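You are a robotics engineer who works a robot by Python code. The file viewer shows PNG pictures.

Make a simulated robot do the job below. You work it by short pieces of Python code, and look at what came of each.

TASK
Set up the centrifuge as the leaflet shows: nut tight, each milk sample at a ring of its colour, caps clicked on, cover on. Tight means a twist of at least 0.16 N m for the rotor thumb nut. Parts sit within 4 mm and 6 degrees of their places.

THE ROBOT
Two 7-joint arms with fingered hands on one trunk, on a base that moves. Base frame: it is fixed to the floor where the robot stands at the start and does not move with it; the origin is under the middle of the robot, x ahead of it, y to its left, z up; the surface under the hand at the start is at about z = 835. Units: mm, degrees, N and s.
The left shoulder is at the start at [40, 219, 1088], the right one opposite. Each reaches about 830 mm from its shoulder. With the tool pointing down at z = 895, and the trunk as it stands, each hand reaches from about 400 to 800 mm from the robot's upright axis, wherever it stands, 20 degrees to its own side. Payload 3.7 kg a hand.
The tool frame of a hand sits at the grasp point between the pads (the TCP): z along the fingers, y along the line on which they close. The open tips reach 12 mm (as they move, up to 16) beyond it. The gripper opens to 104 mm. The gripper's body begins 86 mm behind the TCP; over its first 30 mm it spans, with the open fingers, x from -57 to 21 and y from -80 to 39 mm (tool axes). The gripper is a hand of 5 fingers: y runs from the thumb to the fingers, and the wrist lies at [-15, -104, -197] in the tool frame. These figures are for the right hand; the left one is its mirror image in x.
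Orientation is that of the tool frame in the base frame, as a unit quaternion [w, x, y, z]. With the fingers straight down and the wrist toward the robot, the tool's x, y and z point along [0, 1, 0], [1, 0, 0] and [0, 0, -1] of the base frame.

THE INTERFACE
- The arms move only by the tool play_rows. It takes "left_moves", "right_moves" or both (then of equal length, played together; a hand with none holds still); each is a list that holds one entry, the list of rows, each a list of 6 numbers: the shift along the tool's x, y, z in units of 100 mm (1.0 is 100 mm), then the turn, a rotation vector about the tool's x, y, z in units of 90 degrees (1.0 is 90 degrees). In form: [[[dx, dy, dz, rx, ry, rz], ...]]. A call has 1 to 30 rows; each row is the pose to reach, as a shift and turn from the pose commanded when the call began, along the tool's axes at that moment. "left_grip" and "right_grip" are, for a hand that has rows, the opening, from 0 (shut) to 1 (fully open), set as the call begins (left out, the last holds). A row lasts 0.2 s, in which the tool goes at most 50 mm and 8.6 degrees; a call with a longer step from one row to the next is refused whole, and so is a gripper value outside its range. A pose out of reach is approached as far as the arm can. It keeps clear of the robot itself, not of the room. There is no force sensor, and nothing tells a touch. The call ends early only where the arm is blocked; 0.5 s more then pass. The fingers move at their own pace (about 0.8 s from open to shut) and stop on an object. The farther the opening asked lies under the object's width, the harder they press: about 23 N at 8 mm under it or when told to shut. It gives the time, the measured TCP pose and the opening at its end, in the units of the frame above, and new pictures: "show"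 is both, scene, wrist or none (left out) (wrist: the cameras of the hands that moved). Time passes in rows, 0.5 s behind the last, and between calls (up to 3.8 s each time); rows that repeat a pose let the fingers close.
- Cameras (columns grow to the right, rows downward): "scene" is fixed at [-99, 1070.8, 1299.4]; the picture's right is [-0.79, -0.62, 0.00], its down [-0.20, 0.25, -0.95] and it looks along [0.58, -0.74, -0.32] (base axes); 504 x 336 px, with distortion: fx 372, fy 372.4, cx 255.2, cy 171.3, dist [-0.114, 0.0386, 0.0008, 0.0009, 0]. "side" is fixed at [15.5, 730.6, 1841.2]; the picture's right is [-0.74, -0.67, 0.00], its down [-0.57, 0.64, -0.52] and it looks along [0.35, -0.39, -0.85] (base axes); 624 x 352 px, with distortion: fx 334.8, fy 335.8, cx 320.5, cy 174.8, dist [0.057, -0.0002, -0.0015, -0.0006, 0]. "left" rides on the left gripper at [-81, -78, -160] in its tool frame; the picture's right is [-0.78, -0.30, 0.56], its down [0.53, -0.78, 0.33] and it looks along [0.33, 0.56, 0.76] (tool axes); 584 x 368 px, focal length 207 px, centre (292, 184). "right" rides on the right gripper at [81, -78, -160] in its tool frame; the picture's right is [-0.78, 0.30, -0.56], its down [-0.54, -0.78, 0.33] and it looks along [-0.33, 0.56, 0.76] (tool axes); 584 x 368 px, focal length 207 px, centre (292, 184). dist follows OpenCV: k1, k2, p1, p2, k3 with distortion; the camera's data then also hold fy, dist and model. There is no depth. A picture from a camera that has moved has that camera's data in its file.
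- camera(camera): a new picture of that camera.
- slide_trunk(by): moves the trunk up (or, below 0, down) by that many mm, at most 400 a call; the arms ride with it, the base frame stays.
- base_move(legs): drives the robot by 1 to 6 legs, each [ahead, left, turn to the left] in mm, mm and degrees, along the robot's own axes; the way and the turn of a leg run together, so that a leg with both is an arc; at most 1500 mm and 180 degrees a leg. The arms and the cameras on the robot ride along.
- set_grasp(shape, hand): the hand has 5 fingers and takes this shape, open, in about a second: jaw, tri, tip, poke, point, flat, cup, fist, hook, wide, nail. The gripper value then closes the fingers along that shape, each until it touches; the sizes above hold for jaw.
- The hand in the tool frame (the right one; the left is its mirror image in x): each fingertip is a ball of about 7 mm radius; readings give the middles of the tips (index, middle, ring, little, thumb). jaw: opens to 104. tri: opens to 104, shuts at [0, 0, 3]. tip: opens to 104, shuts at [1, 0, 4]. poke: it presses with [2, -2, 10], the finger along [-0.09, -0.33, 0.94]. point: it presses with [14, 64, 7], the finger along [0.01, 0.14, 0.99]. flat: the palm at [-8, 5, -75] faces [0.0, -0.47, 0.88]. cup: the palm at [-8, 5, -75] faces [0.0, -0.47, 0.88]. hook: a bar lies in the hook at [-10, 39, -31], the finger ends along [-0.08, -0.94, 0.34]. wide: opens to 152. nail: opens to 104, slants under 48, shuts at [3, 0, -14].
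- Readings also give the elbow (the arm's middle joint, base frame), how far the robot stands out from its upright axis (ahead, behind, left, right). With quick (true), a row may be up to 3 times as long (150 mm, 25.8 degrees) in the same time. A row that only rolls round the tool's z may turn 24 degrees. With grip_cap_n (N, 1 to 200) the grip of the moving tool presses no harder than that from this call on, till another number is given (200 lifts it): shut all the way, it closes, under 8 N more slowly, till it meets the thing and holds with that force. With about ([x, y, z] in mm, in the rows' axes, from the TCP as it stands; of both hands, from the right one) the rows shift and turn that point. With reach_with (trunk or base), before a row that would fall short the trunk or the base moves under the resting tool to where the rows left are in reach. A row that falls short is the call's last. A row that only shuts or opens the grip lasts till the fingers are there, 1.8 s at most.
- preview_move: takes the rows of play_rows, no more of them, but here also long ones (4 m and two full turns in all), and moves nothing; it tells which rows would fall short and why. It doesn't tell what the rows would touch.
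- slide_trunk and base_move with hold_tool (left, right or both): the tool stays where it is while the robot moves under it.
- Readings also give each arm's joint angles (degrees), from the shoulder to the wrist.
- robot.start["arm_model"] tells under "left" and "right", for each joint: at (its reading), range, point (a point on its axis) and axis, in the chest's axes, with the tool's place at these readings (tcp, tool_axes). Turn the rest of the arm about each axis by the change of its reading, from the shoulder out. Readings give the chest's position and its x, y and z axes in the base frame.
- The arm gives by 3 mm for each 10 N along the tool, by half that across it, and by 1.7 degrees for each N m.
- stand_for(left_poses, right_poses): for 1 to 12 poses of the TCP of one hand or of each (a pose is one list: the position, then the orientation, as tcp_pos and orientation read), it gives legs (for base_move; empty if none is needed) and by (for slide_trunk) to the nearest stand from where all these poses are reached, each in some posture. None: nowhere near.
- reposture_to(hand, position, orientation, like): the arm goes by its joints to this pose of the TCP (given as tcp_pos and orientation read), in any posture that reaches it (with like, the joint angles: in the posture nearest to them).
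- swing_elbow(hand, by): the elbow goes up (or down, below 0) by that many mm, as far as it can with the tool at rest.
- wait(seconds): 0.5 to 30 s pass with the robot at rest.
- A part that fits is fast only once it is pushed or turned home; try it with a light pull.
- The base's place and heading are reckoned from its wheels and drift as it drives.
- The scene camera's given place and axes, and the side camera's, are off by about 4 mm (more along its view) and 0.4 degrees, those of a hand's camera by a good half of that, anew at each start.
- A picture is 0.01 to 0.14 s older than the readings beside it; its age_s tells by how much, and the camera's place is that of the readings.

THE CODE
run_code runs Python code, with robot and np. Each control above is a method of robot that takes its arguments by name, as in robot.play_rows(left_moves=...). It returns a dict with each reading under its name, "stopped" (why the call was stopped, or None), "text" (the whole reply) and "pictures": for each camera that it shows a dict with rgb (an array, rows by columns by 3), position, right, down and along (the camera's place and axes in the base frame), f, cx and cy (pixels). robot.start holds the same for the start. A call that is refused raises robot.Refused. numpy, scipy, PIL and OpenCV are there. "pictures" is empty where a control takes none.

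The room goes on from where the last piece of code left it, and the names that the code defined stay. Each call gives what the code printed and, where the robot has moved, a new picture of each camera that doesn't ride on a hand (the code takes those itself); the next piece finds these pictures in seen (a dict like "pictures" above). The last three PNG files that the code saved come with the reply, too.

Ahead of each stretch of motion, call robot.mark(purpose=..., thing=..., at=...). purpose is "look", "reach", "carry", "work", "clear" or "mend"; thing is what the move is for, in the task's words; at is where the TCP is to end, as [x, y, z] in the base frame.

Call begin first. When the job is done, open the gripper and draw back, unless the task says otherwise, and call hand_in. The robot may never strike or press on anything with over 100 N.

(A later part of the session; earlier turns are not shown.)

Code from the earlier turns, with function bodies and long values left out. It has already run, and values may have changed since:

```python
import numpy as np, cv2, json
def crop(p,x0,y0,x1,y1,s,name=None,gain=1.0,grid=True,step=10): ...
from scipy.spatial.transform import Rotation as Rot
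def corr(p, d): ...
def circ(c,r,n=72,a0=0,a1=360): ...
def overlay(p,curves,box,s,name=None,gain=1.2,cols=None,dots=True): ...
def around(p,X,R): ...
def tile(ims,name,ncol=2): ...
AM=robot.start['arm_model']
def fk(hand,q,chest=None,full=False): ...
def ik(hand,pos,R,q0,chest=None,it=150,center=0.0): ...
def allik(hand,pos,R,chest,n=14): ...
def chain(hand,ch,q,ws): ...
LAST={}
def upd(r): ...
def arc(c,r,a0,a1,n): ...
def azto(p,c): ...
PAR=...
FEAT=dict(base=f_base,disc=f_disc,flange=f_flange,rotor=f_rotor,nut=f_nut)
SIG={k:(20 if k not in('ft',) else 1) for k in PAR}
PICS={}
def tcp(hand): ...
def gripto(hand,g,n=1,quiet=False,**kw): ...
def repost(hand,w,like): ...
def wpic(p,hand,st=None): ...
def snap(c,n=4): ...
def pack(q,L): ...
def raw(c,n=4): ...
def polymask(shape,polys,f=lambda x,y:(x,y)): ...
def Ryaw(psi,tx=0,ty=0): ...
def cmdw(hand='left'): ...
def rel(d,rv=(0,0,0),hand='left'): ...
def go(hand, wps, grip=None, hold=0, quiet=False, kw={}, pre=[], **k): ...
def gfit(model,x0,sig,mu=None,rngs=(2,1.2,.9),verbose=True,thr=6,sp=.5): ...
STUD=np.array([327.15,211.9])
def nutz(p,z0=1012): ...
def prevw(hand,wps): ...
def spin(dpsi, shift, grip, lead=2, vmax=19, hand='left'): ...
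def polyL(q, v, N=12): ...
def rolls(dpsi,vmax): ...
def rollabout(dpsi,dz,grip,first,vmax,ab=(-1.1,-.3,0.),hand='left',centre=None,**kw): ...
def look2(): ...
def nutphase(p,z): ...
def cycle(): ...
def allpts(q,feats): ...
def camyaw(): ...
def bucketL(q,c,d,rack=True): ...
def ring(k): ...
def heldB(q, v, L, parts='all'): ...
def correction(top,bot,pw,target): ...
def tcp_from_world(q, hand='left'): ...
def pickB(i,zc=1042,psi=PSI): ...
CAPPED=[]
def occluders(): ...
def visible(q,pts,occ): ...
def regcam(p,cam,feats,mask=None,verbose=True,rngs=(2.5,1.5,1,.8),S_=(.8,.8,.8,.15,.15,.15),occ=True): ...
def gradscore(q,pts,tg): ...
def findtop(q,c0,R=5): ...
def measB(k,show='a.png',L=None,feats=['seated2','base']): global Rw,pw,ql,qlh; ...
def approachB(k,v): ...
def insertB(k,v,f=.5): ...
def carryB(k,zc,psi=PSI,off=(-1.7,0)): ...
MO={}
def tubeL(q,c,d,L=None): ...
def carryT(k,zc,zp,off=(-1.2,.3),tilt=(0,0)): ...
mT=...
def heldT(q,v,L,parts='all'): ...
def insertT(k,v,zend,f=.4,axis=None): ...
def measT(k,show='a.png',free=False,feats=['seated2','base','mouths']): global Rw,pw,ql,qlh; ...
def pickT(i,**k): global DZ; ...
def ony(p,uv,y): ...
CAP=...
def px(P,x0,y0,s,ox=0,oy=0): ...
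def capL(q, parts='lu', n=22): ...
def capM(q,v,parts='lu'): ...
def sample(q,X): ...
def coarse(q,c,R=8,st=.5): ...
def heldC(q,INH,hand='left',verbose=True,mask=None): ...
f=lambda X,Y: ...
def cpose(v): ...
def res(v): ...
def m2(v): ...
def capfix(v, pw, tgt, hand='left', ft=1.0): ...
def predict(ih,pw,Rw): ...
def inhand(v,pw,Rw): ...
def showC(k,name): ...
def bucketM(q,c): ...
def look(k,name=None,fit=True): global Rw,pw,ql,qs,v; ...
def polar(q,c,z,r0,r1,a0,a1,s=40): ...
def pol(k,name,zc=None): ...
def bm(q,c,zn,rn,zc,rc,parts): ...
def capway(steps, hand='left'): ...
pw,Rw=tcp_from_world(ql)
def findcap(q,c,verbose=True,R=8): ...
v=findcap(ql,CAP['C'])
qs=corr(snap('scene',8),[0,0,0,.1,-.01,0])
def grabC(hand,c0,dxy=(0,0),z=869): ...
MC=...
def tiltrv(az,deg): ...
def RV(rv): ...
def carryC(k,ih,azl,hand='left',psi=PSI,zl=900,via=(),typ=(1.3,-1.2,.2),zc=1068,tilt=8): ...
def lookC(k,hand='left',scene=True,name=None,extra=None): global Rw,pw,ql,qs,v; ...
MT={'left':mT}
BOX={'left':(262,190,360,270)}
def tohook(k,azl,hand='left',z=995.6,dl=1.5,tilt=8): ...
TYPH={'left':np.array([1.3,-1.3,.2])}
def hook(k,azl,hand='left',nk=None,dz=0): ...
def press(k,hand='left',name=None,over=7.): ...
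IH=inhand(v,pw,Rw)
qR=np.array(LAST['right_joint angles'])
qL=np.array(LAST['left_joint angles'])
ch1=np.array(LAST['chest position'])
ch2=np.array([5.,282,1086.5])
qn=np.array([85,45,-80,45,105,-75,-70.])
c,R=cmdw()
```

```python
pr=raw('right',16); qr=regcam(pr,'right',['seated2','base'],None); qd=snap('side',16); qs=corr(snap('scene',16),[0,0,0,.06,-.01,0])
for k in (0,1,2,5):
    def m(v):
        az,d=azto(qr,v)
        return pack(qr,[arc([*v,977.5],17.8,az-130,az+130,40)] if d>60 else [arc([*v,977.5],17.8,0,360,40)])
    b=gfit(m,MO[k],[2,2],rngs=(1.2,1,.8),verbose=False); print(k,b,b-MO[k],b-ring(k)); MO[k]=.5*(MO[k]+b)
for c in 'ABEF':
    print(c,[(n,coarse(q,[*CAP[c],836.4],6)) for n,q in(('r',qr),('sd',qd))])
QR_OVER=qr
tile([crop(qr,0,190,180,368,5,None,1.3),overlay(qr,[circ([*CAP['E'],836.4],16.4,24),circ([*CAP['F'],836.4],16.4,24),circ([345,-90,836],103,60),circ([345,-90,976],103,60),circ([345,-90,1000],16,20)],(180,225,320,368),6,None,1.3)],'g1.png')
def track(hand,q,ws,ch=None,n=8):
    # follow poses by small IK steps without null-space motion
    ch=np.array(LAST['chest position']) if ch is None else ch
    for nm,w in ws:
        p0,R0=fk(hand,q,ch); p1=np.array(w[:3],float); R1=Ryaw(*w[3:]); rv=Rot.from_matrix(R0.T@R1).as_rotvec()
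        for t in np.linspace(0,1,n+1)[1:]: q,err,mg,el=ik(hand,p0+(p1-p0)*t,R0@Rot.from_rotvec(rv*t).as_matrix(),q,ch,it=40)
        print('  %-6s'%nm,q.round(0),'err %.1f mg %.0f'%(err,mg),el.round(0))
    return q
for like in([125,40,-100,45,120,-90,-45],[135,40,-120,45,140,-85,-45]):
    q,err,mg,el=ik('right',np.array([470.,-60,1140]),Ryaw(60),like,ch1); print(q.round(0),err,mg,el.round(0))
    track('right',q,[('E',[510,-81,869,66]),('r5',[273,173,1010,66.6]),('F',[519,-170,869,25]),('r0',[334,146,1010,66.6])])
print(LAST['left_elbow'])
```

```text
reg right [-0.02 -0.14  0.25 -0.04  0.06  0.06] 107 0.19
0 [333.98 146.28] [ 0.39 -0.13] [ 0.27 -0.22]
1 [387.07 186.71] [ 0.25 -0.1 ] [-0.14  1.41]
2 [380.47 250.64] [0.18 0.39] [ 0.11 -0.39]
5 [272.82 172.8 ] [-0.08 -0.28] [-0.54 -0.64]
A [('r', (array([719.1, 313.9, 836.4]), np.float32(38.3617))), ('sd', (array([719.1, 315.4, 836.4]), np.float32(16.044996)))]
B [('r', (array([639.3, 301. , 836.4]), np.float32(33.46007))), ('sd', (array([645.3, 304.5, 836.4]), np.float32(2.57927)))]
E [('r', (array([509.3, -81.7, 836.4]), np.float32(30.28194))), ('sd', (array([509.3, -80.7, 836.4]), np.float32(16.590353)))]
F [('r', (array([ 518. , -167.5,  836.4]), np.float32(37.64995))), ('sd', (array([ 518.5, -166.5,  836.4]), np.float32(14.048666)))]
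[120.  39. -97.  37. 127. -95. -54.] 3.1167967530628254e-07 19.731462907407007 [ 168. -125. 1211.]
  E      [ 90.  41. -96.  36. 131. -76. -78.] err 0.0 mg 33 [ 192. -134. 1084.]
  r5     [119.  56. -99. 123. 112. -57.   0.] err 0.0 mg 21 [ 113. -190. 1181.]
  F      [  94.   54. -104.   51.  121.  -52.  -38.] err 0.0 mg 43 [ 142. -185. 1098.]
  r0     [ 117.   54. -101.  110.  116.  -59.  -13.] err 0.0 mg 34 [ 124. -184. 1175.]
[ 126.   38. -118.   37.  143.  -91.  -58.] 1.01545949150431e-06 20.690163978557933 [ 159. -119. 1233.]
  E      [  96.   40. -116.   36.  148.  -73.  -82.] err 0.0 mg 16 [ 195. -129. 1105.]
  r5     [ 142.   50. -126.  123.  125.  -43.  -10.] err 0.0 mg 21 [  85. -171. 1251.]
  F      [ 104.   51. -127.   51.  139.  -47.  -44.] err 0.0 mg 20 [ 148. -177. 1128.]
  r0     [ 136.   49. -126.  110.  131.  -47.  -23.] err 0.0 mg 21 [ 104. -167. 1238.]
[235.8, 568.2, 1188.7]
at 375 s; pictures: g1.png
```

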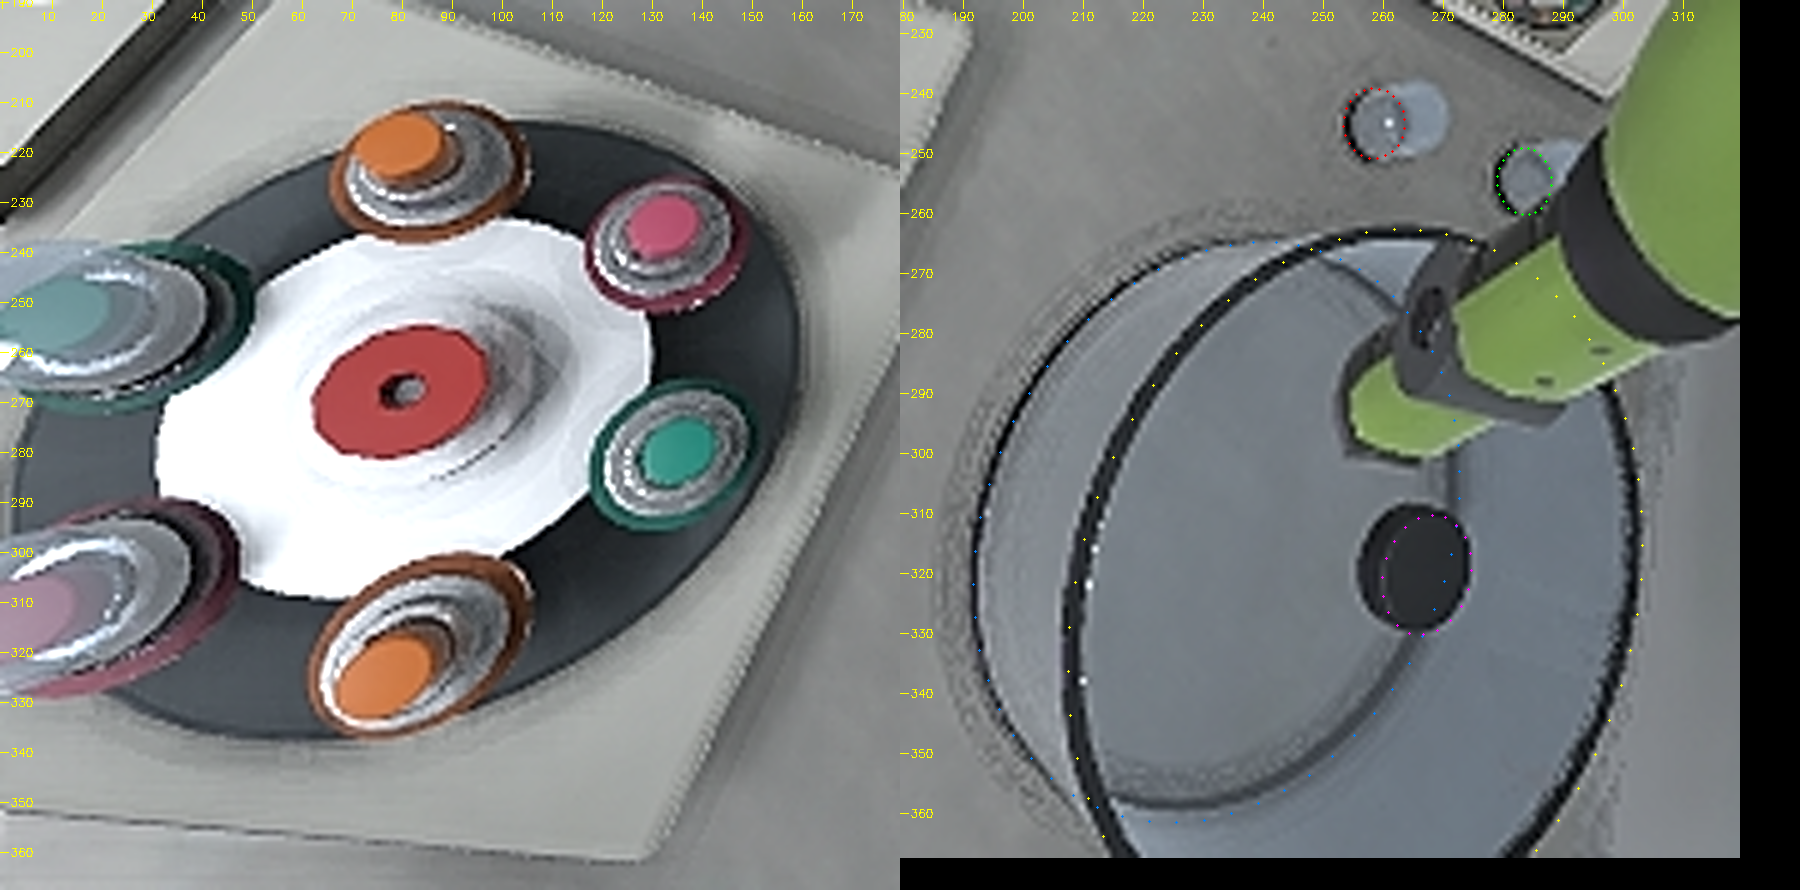

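```python
CAP['E']=np.array([509.5,-81.]); CAP['F']=np.array([518.5,-167.])
robot.mark(purpose='reach',thing='cap',at=[509.5,-81.,869.])
upd(robot.set_grasp(shape='tri',hand='right'))
try:
    r=repost('right',[470,-60,1140,60],[120,39,-97,37,127,-95,-54]); print(r['text'][:600]); print(LAST['right_elbow'])
except robot.Refused as e: print('refused',e)
```

```text
t 382.1 right tcp [ 470.36  -58.68 1140.1 ] yaw 59.9 zaxis [ 0.08 -0.14] | cmd [ 470.  -60. 1140.] yaw 60.0 w 101.8 stopped None
   tips [[8.3, 58.6, 3.1], [-8.7, 59.0, 4.1], [-24.9, -7.2, -55.1], [-35.8, -8.8, -61.2], [0.0, -59.8, 1.5]] q [117.  39. -89.  36. 121. -97. -53.]
t: 382.1
left_tcp_pos: [532.7, 304.9, 990.4]
left_orientation: [-0.001, 0.906, 0.424, 0.0]
left_width: 48.2
left_shape: tri
left_fingertips: [[-9.0, 31.2, 4.5], [9.2, 31.1, 3.6], [26.0, -7.3, -55.9], [36.3, -8.3, -62.4], [0.0, -31.9, 3.1]]
left_joint angles: [110.9, 16.1, -108.8, 62.3, 111.3, -51.6, 3.7]
left_elbow: [236.4, 571.0, 1187.9]
right_tcp_pos: [468.7, -56.6, 1140.1]
right_orientation: [0.001, 0.259, 0.966, -0.001]
right_width: 101.8
right_shape: tri
right_fingertips: [[8.3, 58.6, 3.1], [-8.7, 59.0, 4.1], [-24.9, -7.2, -55.1], [-35.8, -8.8, -61.2], [0.0, -59.8, 1.5]]
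right_joint angle
[167.9, -117.6, 1205.6]
at 382 s; pictures: scene, side
```

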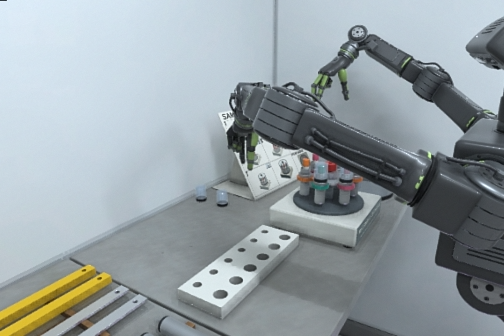

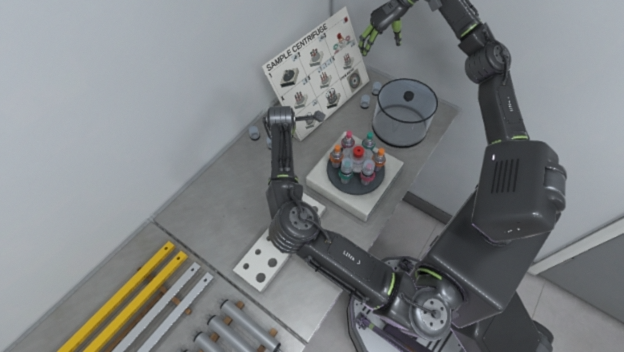

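```python
pr=raw('right',12)
MT['right']=np.ascontiguousarray(mT[:,::-1]); MC['right']=np.ascontiguousarray(MC['left'][:,::-1]); BOX['right']=(584-360,190,584-262,270)
qr=wpic(pr,'right'); PR_HOVER=pr
cur=[circ([*CAP['E'],836.4],16.4,24),circ([*CAP['F'],836.4],16.4,24),circ([345,-90,836.4],103,60),circ([345,-90,976],103,60),circ([345,-90,1000],16,20),np.vstack([circ([*ring(k),963],22,24) for k in range(6)]),circ([*STUD,905],96,60)]
overlay(qr,cur,(100,0,400,368),4,'g2.png',1.3)
print(PICS['r8']['feats'],PICS['l8']['feats'],list(FEAT.keys()))
print([round(PAR['left%d'%j],2) for j in range(6)],[round(PAR['right%d'%j],2) for j in range(6)],[SIG['right%d'%j] for j in range(6)])
```

```text
['base', 'seated2'] ['b6', 'b5', 't4', 'base'] ['base', 'disc', 'flange', 'rotor', 'nut', 'b1', 't1', 'b2', 't2', 'b3', 't3', 'b4', 't4', 'b5', 't5', 'b6', 't6', 'hub', 'cA', 'cB', 'cC', 'cD', 'cE', 'cF', 'heldL', 'heldR', 'seated', 'nuth', 'seated2', 'mouths']
[np.float64(1.33), np.float64(-1.94), np.float64(0.34), np.float64(0.21), np.float64(-0.06), np.float64(0.0)] [np.float64(-0.62), np.float64(0.45), np.float64(2.09), np.float64(-0.04), np.float64(0.08), np.float64(0.05)] [2, 2, 2.5, 0.2, 0.2, 0.2]
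at 382 s; pictures: g2.png
```

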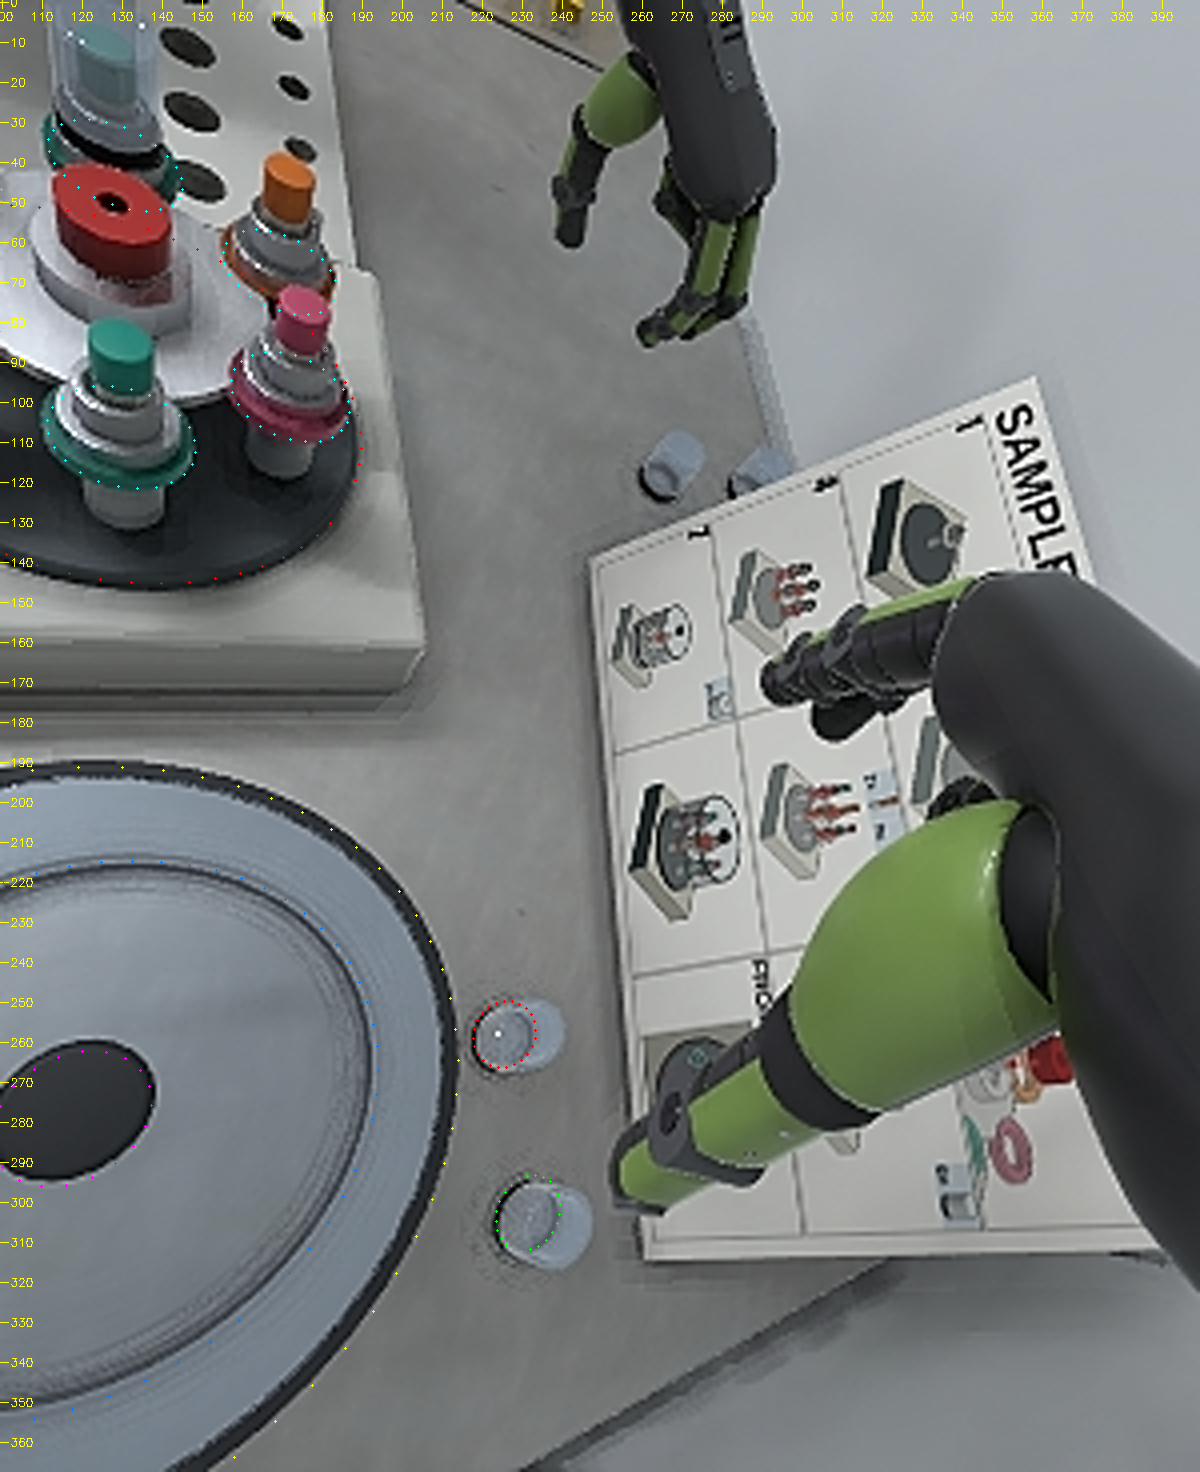

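```python
qr=regcam(pr,'right',['seated2','base'],MT['right']); QR_HOVER=qr
for c in 'EF':
    w=findcap(qr,CAP[c],True,5); CAP[c]=.5*(CAP[c]+w[:2]); print(c,CAP[c])
YE=68
g=CAP['E']-Ryaw(YE)[:2,:2]@np.array([-.9,-3.])
go('right',[[*g,1040,YE],[*g,950,YE],([*g,900,YE],20)],grip=.46,blend=[40,20,0],acc=.22)
print(LAST['right_elbow'])
pl=raw('right',4); ql=wpic(pl,'right'); pw,Rw=tcp_from_world(ql,'right'); print(pw,pw-cmdw('right')[0])
v=findcap(ql,CAP['E']); print(Rw.T@(v-pw))
qd=snap('side',4)
tile([overlay(ql,[capM(ql,v,'lu')[0][1],capM(ql,v,'tis')[0][1]],(194,160,334,280),7,None,1.3),crop(qd,330,20,510,180,5,None,1.2)],'g3.png')
```

```text
reg right [ 0.55 -0.39  0.1   0.06  0.09  0.05] 76 0.15
 gfit [510.42 -82.32 836.4 ] ± [0.31 0.28 0.1 ] n 44 good 24 med 0.30
E [509.96 -81.66]
 gfit [ 518.86 -168.3   836.4 ] ± [0.26 0.3  0.1 ] n 34 good 22 med 0.15
F [ 518.68 -167.65]
10 rows t 384.9 right tcp [510.84 -78.43 899.5 ] yaw 68.0 zaxis [-0.07  0.25] | cmd [510.25 -78.54 900.  ] yaw 68.0 w 47.1 stopped None
   tips [[8.8, 31.2, 4.4], [-9.1, 30.3, 4.0], [-24.9, -6.4, -56.1], [-36.7, -8.4, -61.5], [0.3, -30.9, 3.3]] q [ 90.  40. -87.  34. 123. -82. -76.]
[192.6, -126.8, 1089.9]
[511.46 -80.71 900.4 ] [ 1.21 -2.17  0.4 ]
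 gfit [514.7  -82.01 836.4 ] ± [0.3  0.26 0.1 ] n 19 good 7 med 0.47
[-3.66 -0.18 64.  ]
at 385 s; pictures: scene, side, g3.png
```

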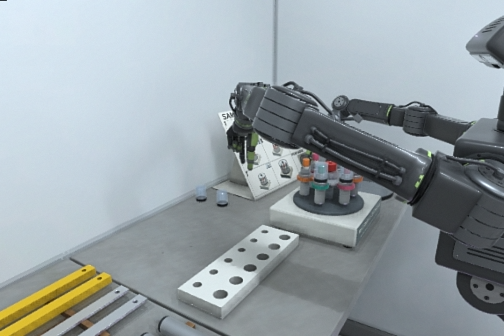

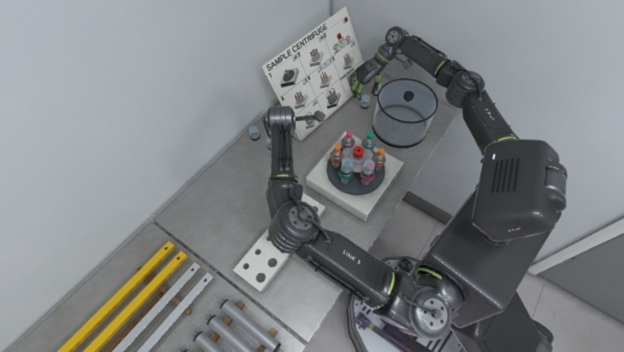

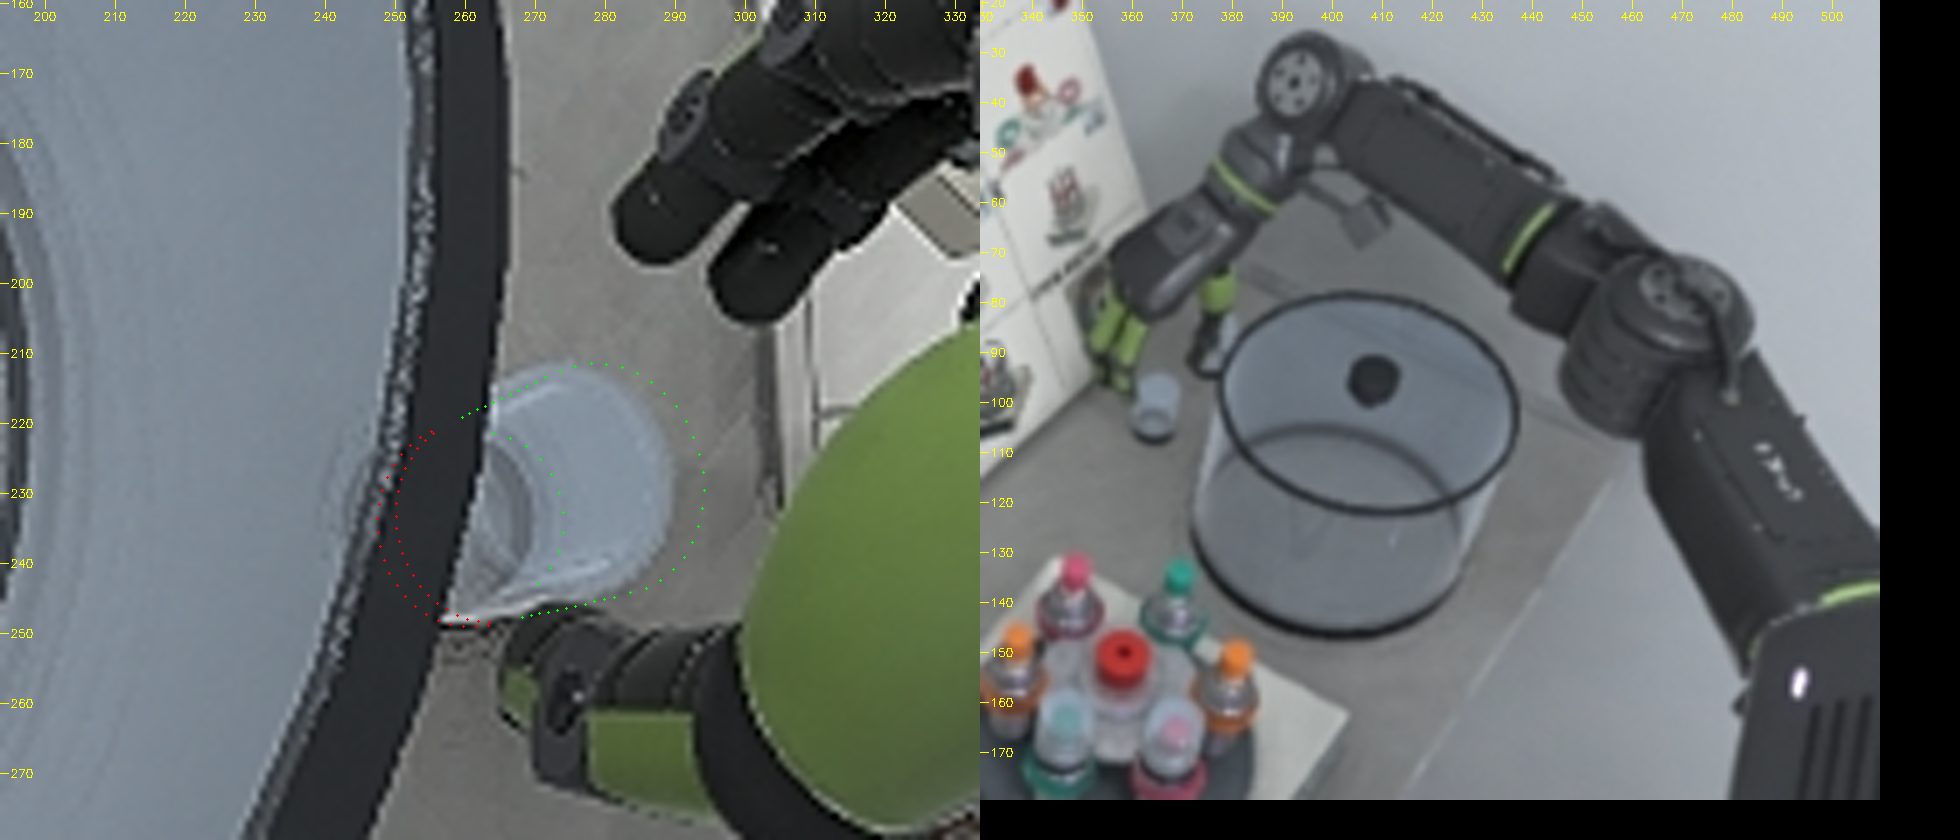

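```python
ql['mask']=polymask(ql['rgb'].shape,[[(230,160),(267,160),(266,200),(264,220),(260,240),(257,260),(230,260)],[(264,246),(300,246),(300,280),(264,280)]])
def findtop(q,c):
    best=None
    for o in [(0,0),(1.5,0),(-1.5,0),(0,1.5),(0,-1.5)]:
        w=gfit(lambda v:capM(q,v,'tis'),[c[0]+o[0],c[1]+o[1],836.4],[3,3,.1],rngs=(1.5,1,.9),verbose=False)
        if best is None or gfit.score>best[0]: best=(gfit.score,w)
    print(best); return best[1]
v=findtop(ql,CAP['E']); print(Rw.T@(v-pw))
overlay(ql,[capM(ql,v,'lu')[0][1],capM(ql,v,'tis')[0][1]],(235,195,315,265),12,'g4.png',1.3)
```

```text
(30, array([509.17, -82.45, 836.4 ]))
[ 1.29 -2.66 64.  ]
at 385 s; pictures: g4.png
```

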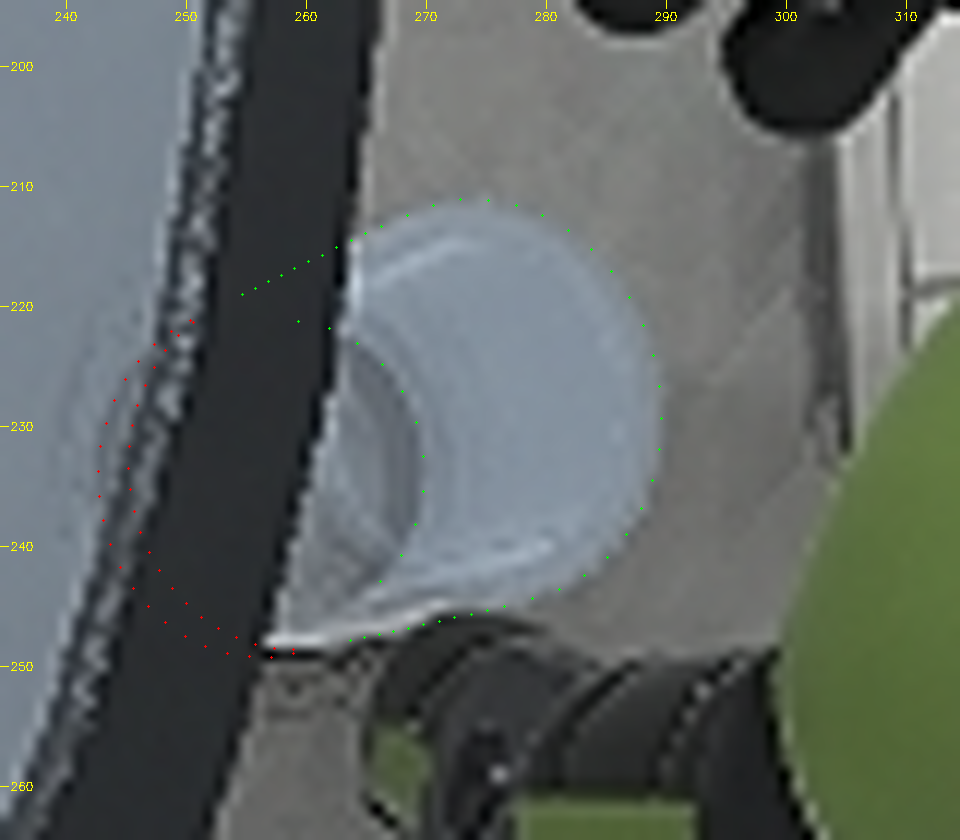

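```python
dxy=Rw[:2,:2]@np.array([2.6,.2]); c=cmdw('right')[0]; CAP['E']=v[:2].copy()
go('right',[(rel([*dxy,-12],hand='right'),14),(rel([*dxy,869-c[2]],hand='right'),10)],acc=.18,blend=8)
pl=raw('right',3); q1=wpic(pl,'right'); p1,R1=tcp_from_world(q1,'right')
gripto('right',0.0,1,grip_cap_n=200)
pl=raw('right',6); q2=wpic(pl,'right'); p2,R2=tcp_from_world(q2,'right'); q2['mask']=MC['right']
w=[*CAP['E'],836.4]; print(p1,p2,R1.T@(w-p1))
tile([overlay(q,[capM(q,w,'lu')[0][1],capM(q,w,'tis')[0][1]],(235,185,335,270),9,None,1.4) for q in(q1,q2)],'g5.png')
```

```text
4 rows t 386.2 right tcp [506.94 -78.02 869.6 ] yaw 68.0 zaxis [-0.07  0.25] | cmd [507.92 -77.38 869.  ] yaw 68.0 w 47.1 stopped None
   tips [[8.8, 31.2, 4.4], [-9.1, 30.3, 4.0], [-24.9, -6.4, -56.1], [-36.7, -8.4, -61.5], [0.3, -30.9, 3.3]] q [ 87.  41. -86.  36. 123. -79. -77.]
t 387.7 right tcp [506.94 -78.42 869.6 ] yaw 68.0 zaxis [-0.07  0.25] | cmd [507.92 -77.38 869.  ] yaw 68.0 w 24.5 stopped None
   tips [[8.8, 16.4, 4.1], [-9.4, 20.2, 3.7], [-24.8, -6.5, -58.3], [-36.4, -8.1, -64.1], [0.9, -20.7, 2.6]] q [ 87.  41. -86.  36. 123. -79. -77.]
[508.32 -78.48 869.52] [508.36 -78.92 869.63] [-2.39 -3.44 33.1 ]
at 388 s; pictures: scene, side, g5.png
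```

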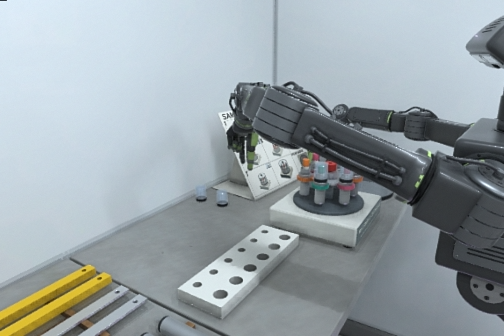

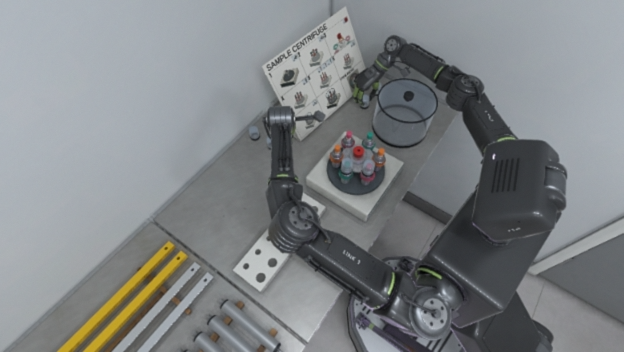

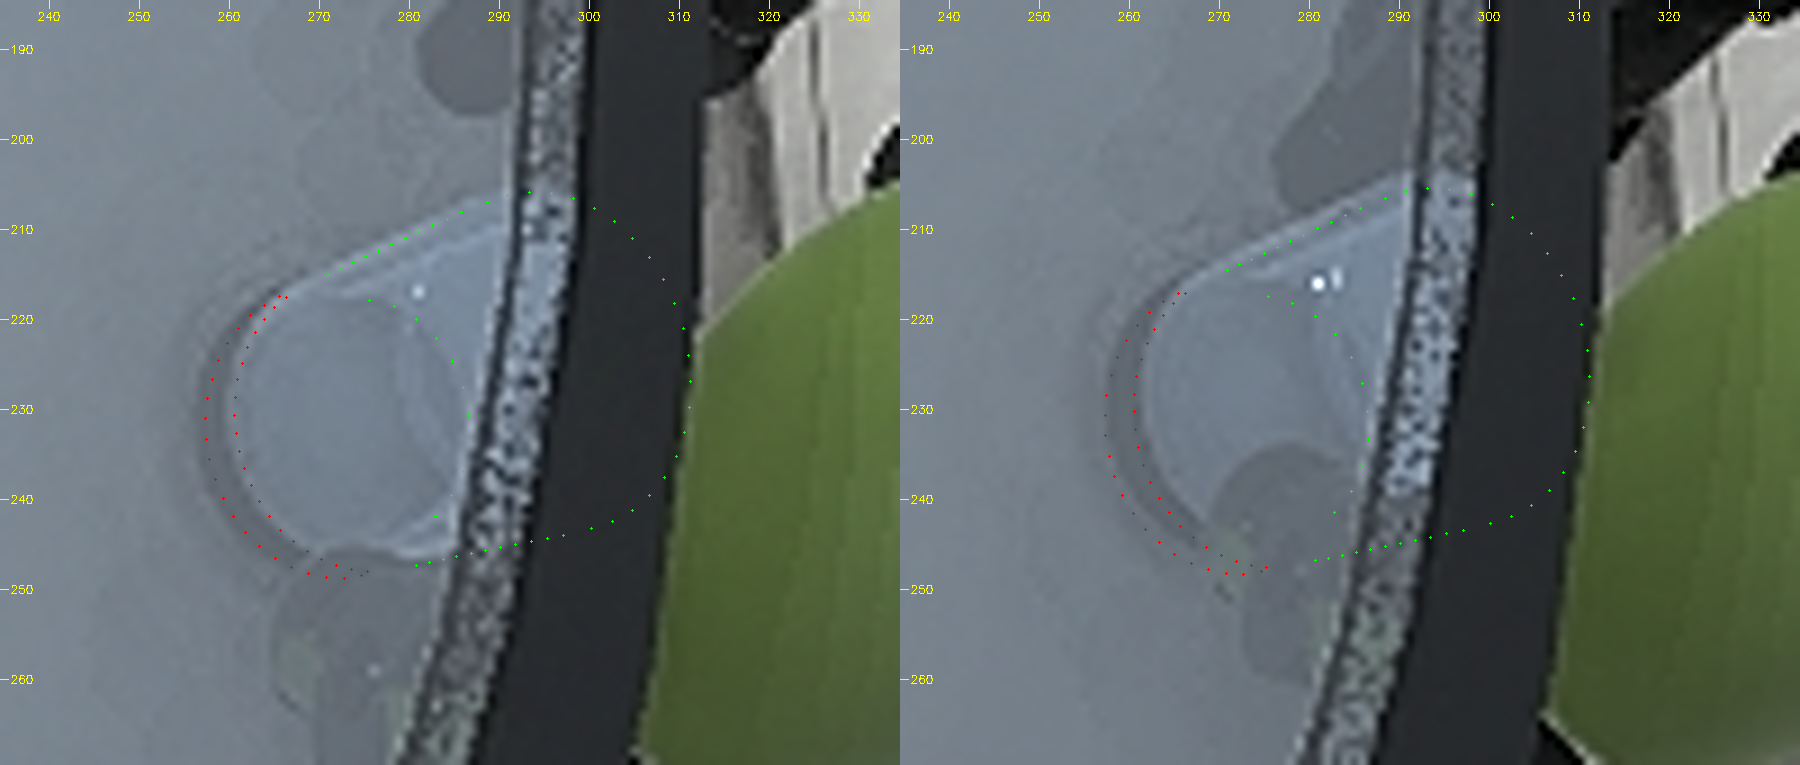

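```python
ih0=R2.T@(np.array(w)-p2)+[0,.6,0]; ih0[2]=869.55-836.4; IH=(ih0,np.array([0,0,-1.])); print(IH)
TYPH['right']=np.array([.9,-1.,.3]); PSR=66.6
c,R=cmdw('right')
carryC(5,IH,215,hand='right',psi=PSR,via=[[c[0],c[1],1075,R]],typ=TYPH['right'])
print(LAST['right_elbow'])
lookC(5,'right',name='g6.png')
```

```text
(array([-2.18, -2.45, 33.15]), array([ 0.,  0., -1.]))
16 rows t 392.4 right tcp [ 267.13  175.06 1057.8 ] yaw 66.9 zaxis [6.35 4.76] | cmd [ 267.15  174.4  1058.66] yaw 66.9 w 20.5 stopped None
   tips [[9.7, 14.7, 3.7], [-8.7, 17.9, 3.8], [-24.9, -5.4, -65.5], [-36.5, -6.5, -69.1], [1.0, -19.5, 3.4]] q [118.  59. -88. 125. 112. -59.   2.]
[96.2, -201.4, 1173.8]
   reg right [ 0.45 -0.68  0.87  0.14  0.06  0.08] 55 0.18
   tcp-cmd [ 0.94 -1.57  0.74] pred [ 272.8   172.47 1026.42    4.73   -6.33] 
   fit [ 273.4   173.87 1026.46    3.87   -4.3 ] 45 off [0.53 0.93] ih (array([-2.17, -0.92, 33.29]), array([-0.03,  0.03, -1.  ]))
at 392 s; pictures: scene, side, g6.png
```

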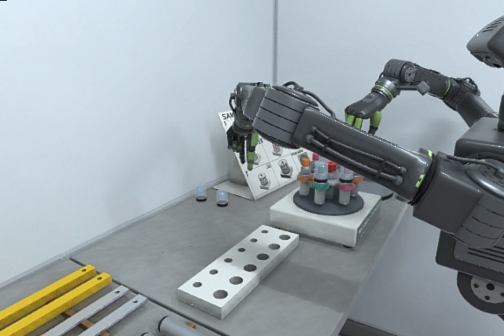

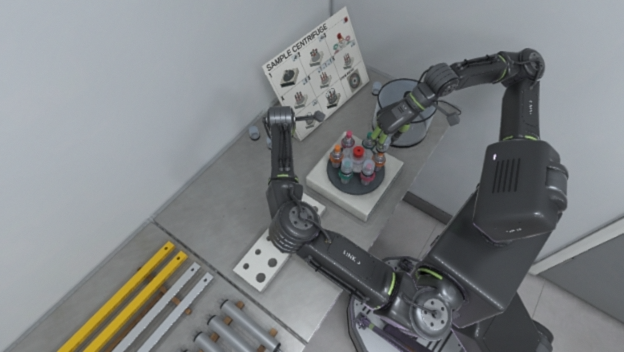

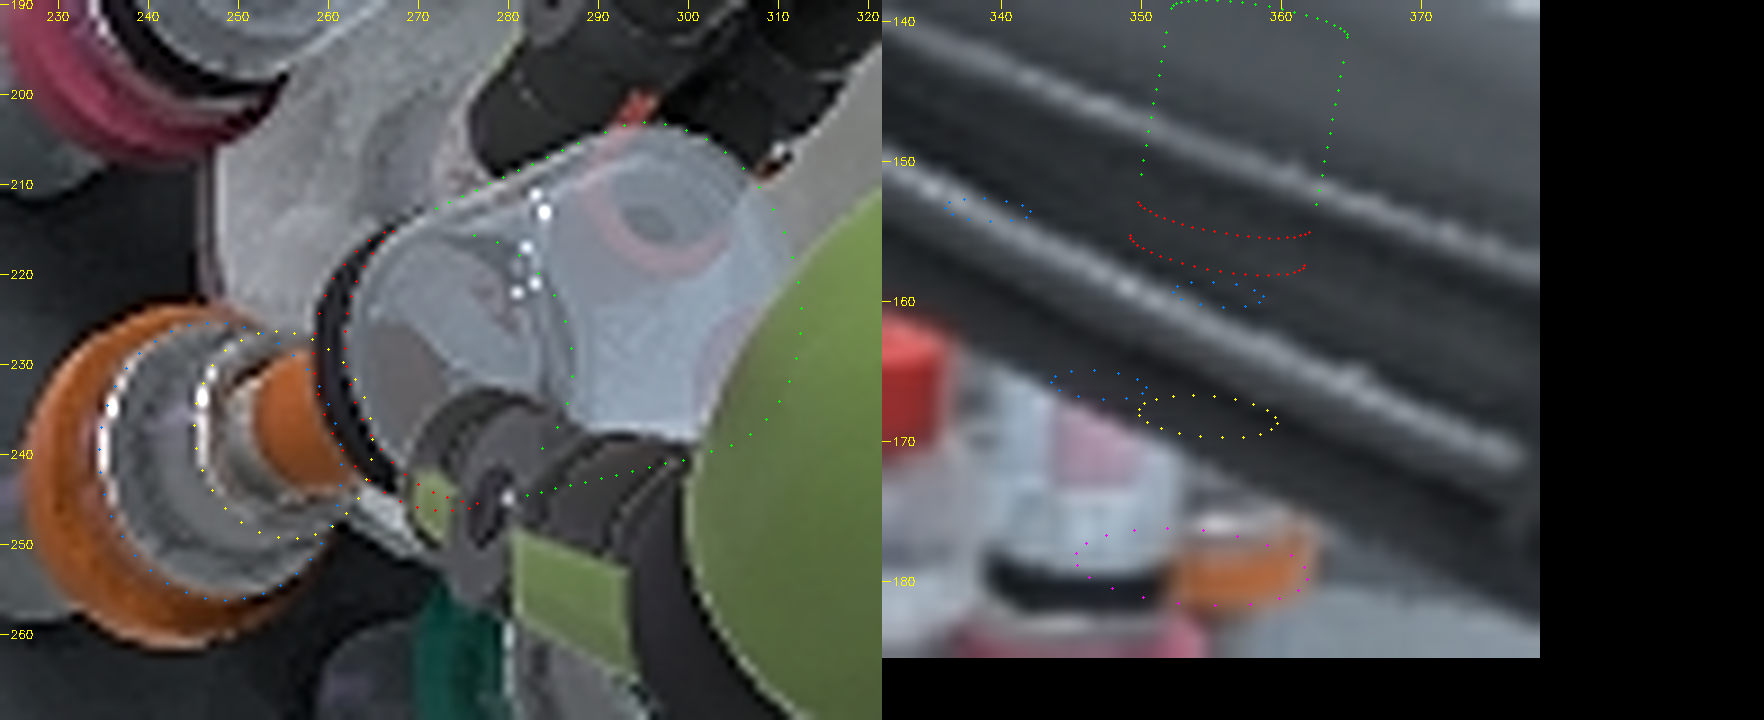

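```python
MC['right']=np.maximum(np.roll(MC['right'],(-5,-1),(0,1)),MC['right']); MT['right']=np.maximum(np.roll(MT['right'],-4,0),MT['right'])
ql['mask']=MC['right']; x0=predict(IH,pw,Rw)
v=gfit(lambda v:capM(ql,v,'luti'),v,[2,2,.2,2.5,2.5],mu=x0,rngs=(1,.8))
IH=inhand(v,pw,Rw)
tohook(5,215,'right'); lookC(5,'right',name='g7.png')
```

```text
gfit [ 273.36  173.97 1026.47    4.05   -4.26] ± [0.24 0.23 0.2  0.49 0.74] n 51 good 42 med 0.14
   d [ -3.03  -2.42 -31.12] [ 0.54 -2.3   0.  ]
6 rows t 393.8 right tcp [ 264.33  172.06 1027.2 ] yaw 67.2 zaxis [8.63 5.1 ] | cmd [ 264.12  171.98 1027.54] yaw 67.1 w 20.5 stopped None
   tips [[9.7, 14.7, 3.7], [-8.7, 17.9, 3.8], [-24.9, -5.4, -65.5], [-36.5, -6.5, -69.1], [1.0, -19.5, 3.4]] q [114.  62. -90. 130. 105. -54.   3.]
   reg right [ 0.54  0.18  0.88 -0.02  0.03 -0.05] 47 0.2
   tcp-cmd [ 1.63 -1.08  0.41] pred [272.5  172.14 995.3    4.22  -6.81] 
   fit [272.07 171.9  995.28   3.81  -4.84] 43 off [-0.79 -1.05] ih (array([-1.81, -1.24, 33.21]), array([-0.06,  0.05, -1.  ]))
at 394 s; pictures: scene, side, g7.png
```

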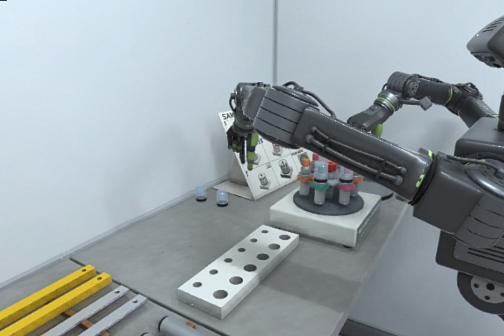

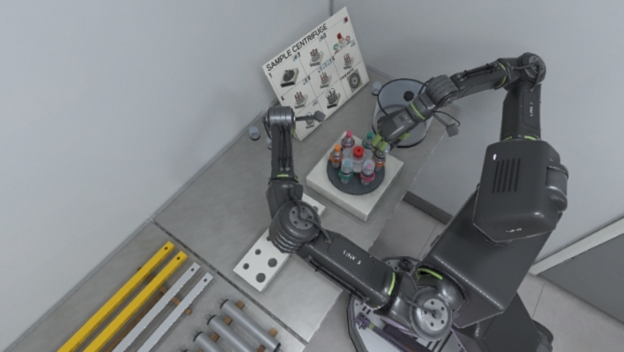

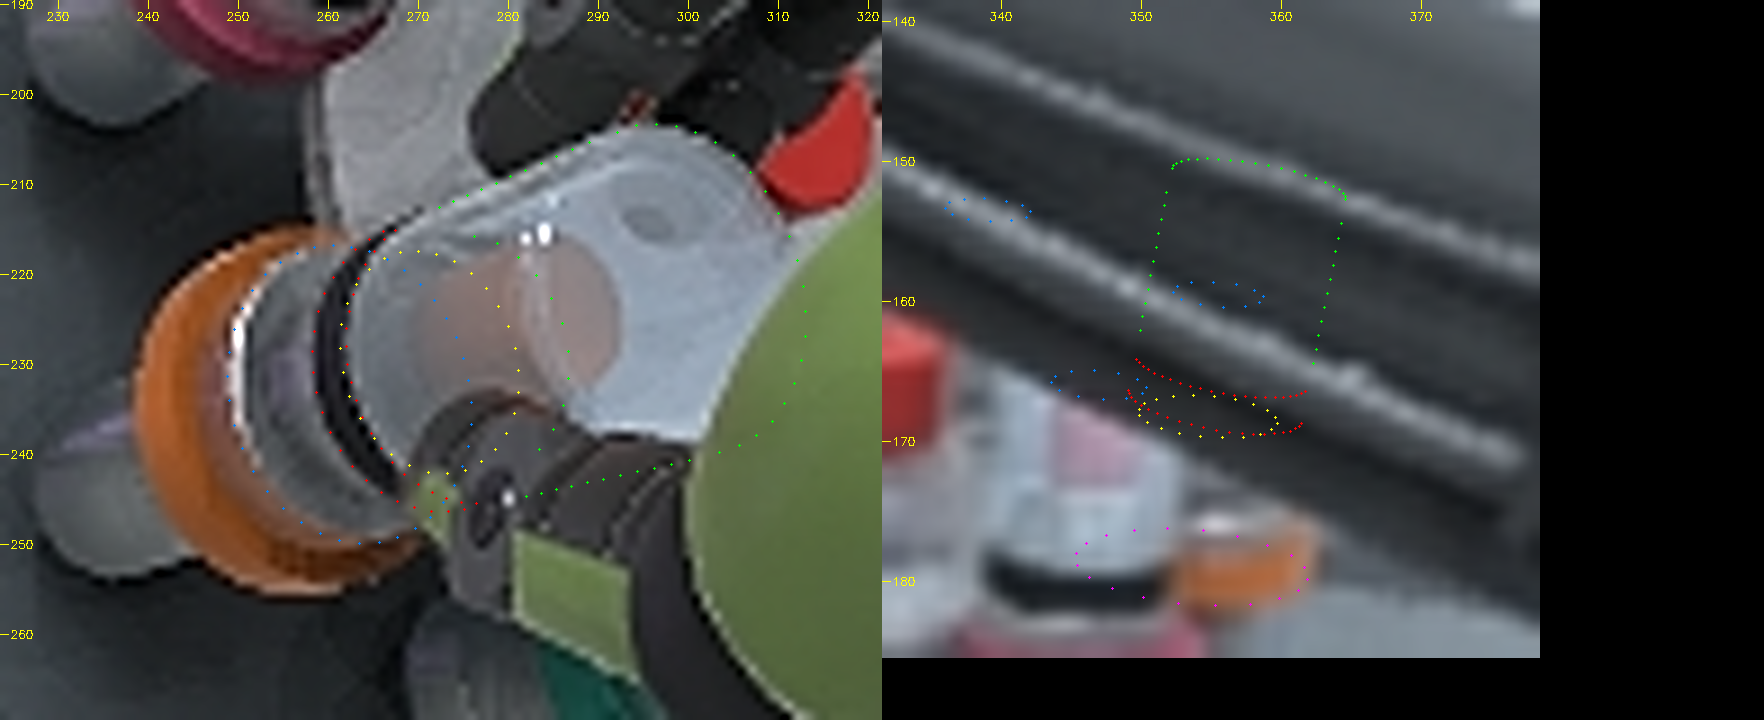

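```python
a=np.array([-.028,.03,-1.]); IH=(.5*(IH[0]+inhand(v,pw,Rw)[0]),a/np.linalg.norm(a)); v=predict(IH,pw,Rw); print(v)
hook(5,215,'right',nk=MO[5]+[.35,.1]); lookC(5,'right',name='g8.png')
```

```text
[272.28 172.02 995.29   3.97  -6.76]
7 rows t 395.5 right tcp [ 270.53  176.35 1019.  ] yaw 66.8 zaxis [2.28 1.4 ] | cmd [ 270.    176.04 1019.78] yaw 66.7 w 20.5 stopped None
   tips [[9.7, 14.7, 3.7], [-8.5, 18.6, 4.0], [-24.9, -5.4, -65.5], [-36.5, -6.5, -69.1], [-0.2, -20.0, 2.9]] q [116.  56. -93. 124. 110. -58.   2.]
   reg right [ 0.57 -0.09  0.18 -0.03  0.05 -0.08] 41 0.11
   tcp-cmd [ 1.94 -0.62 -0.13] pred [274.74 174.33 986.47   0.15  -0.29] 
   fit [275.19 174.35 986.49   0.41   0.73] 40 off [2.32 1.41] ih (array([-2.35, -0.85, 33.25]), array([-0.05,  0.03, -1.  ]))
at 396 s; pictures: scene, side, g8.png
```

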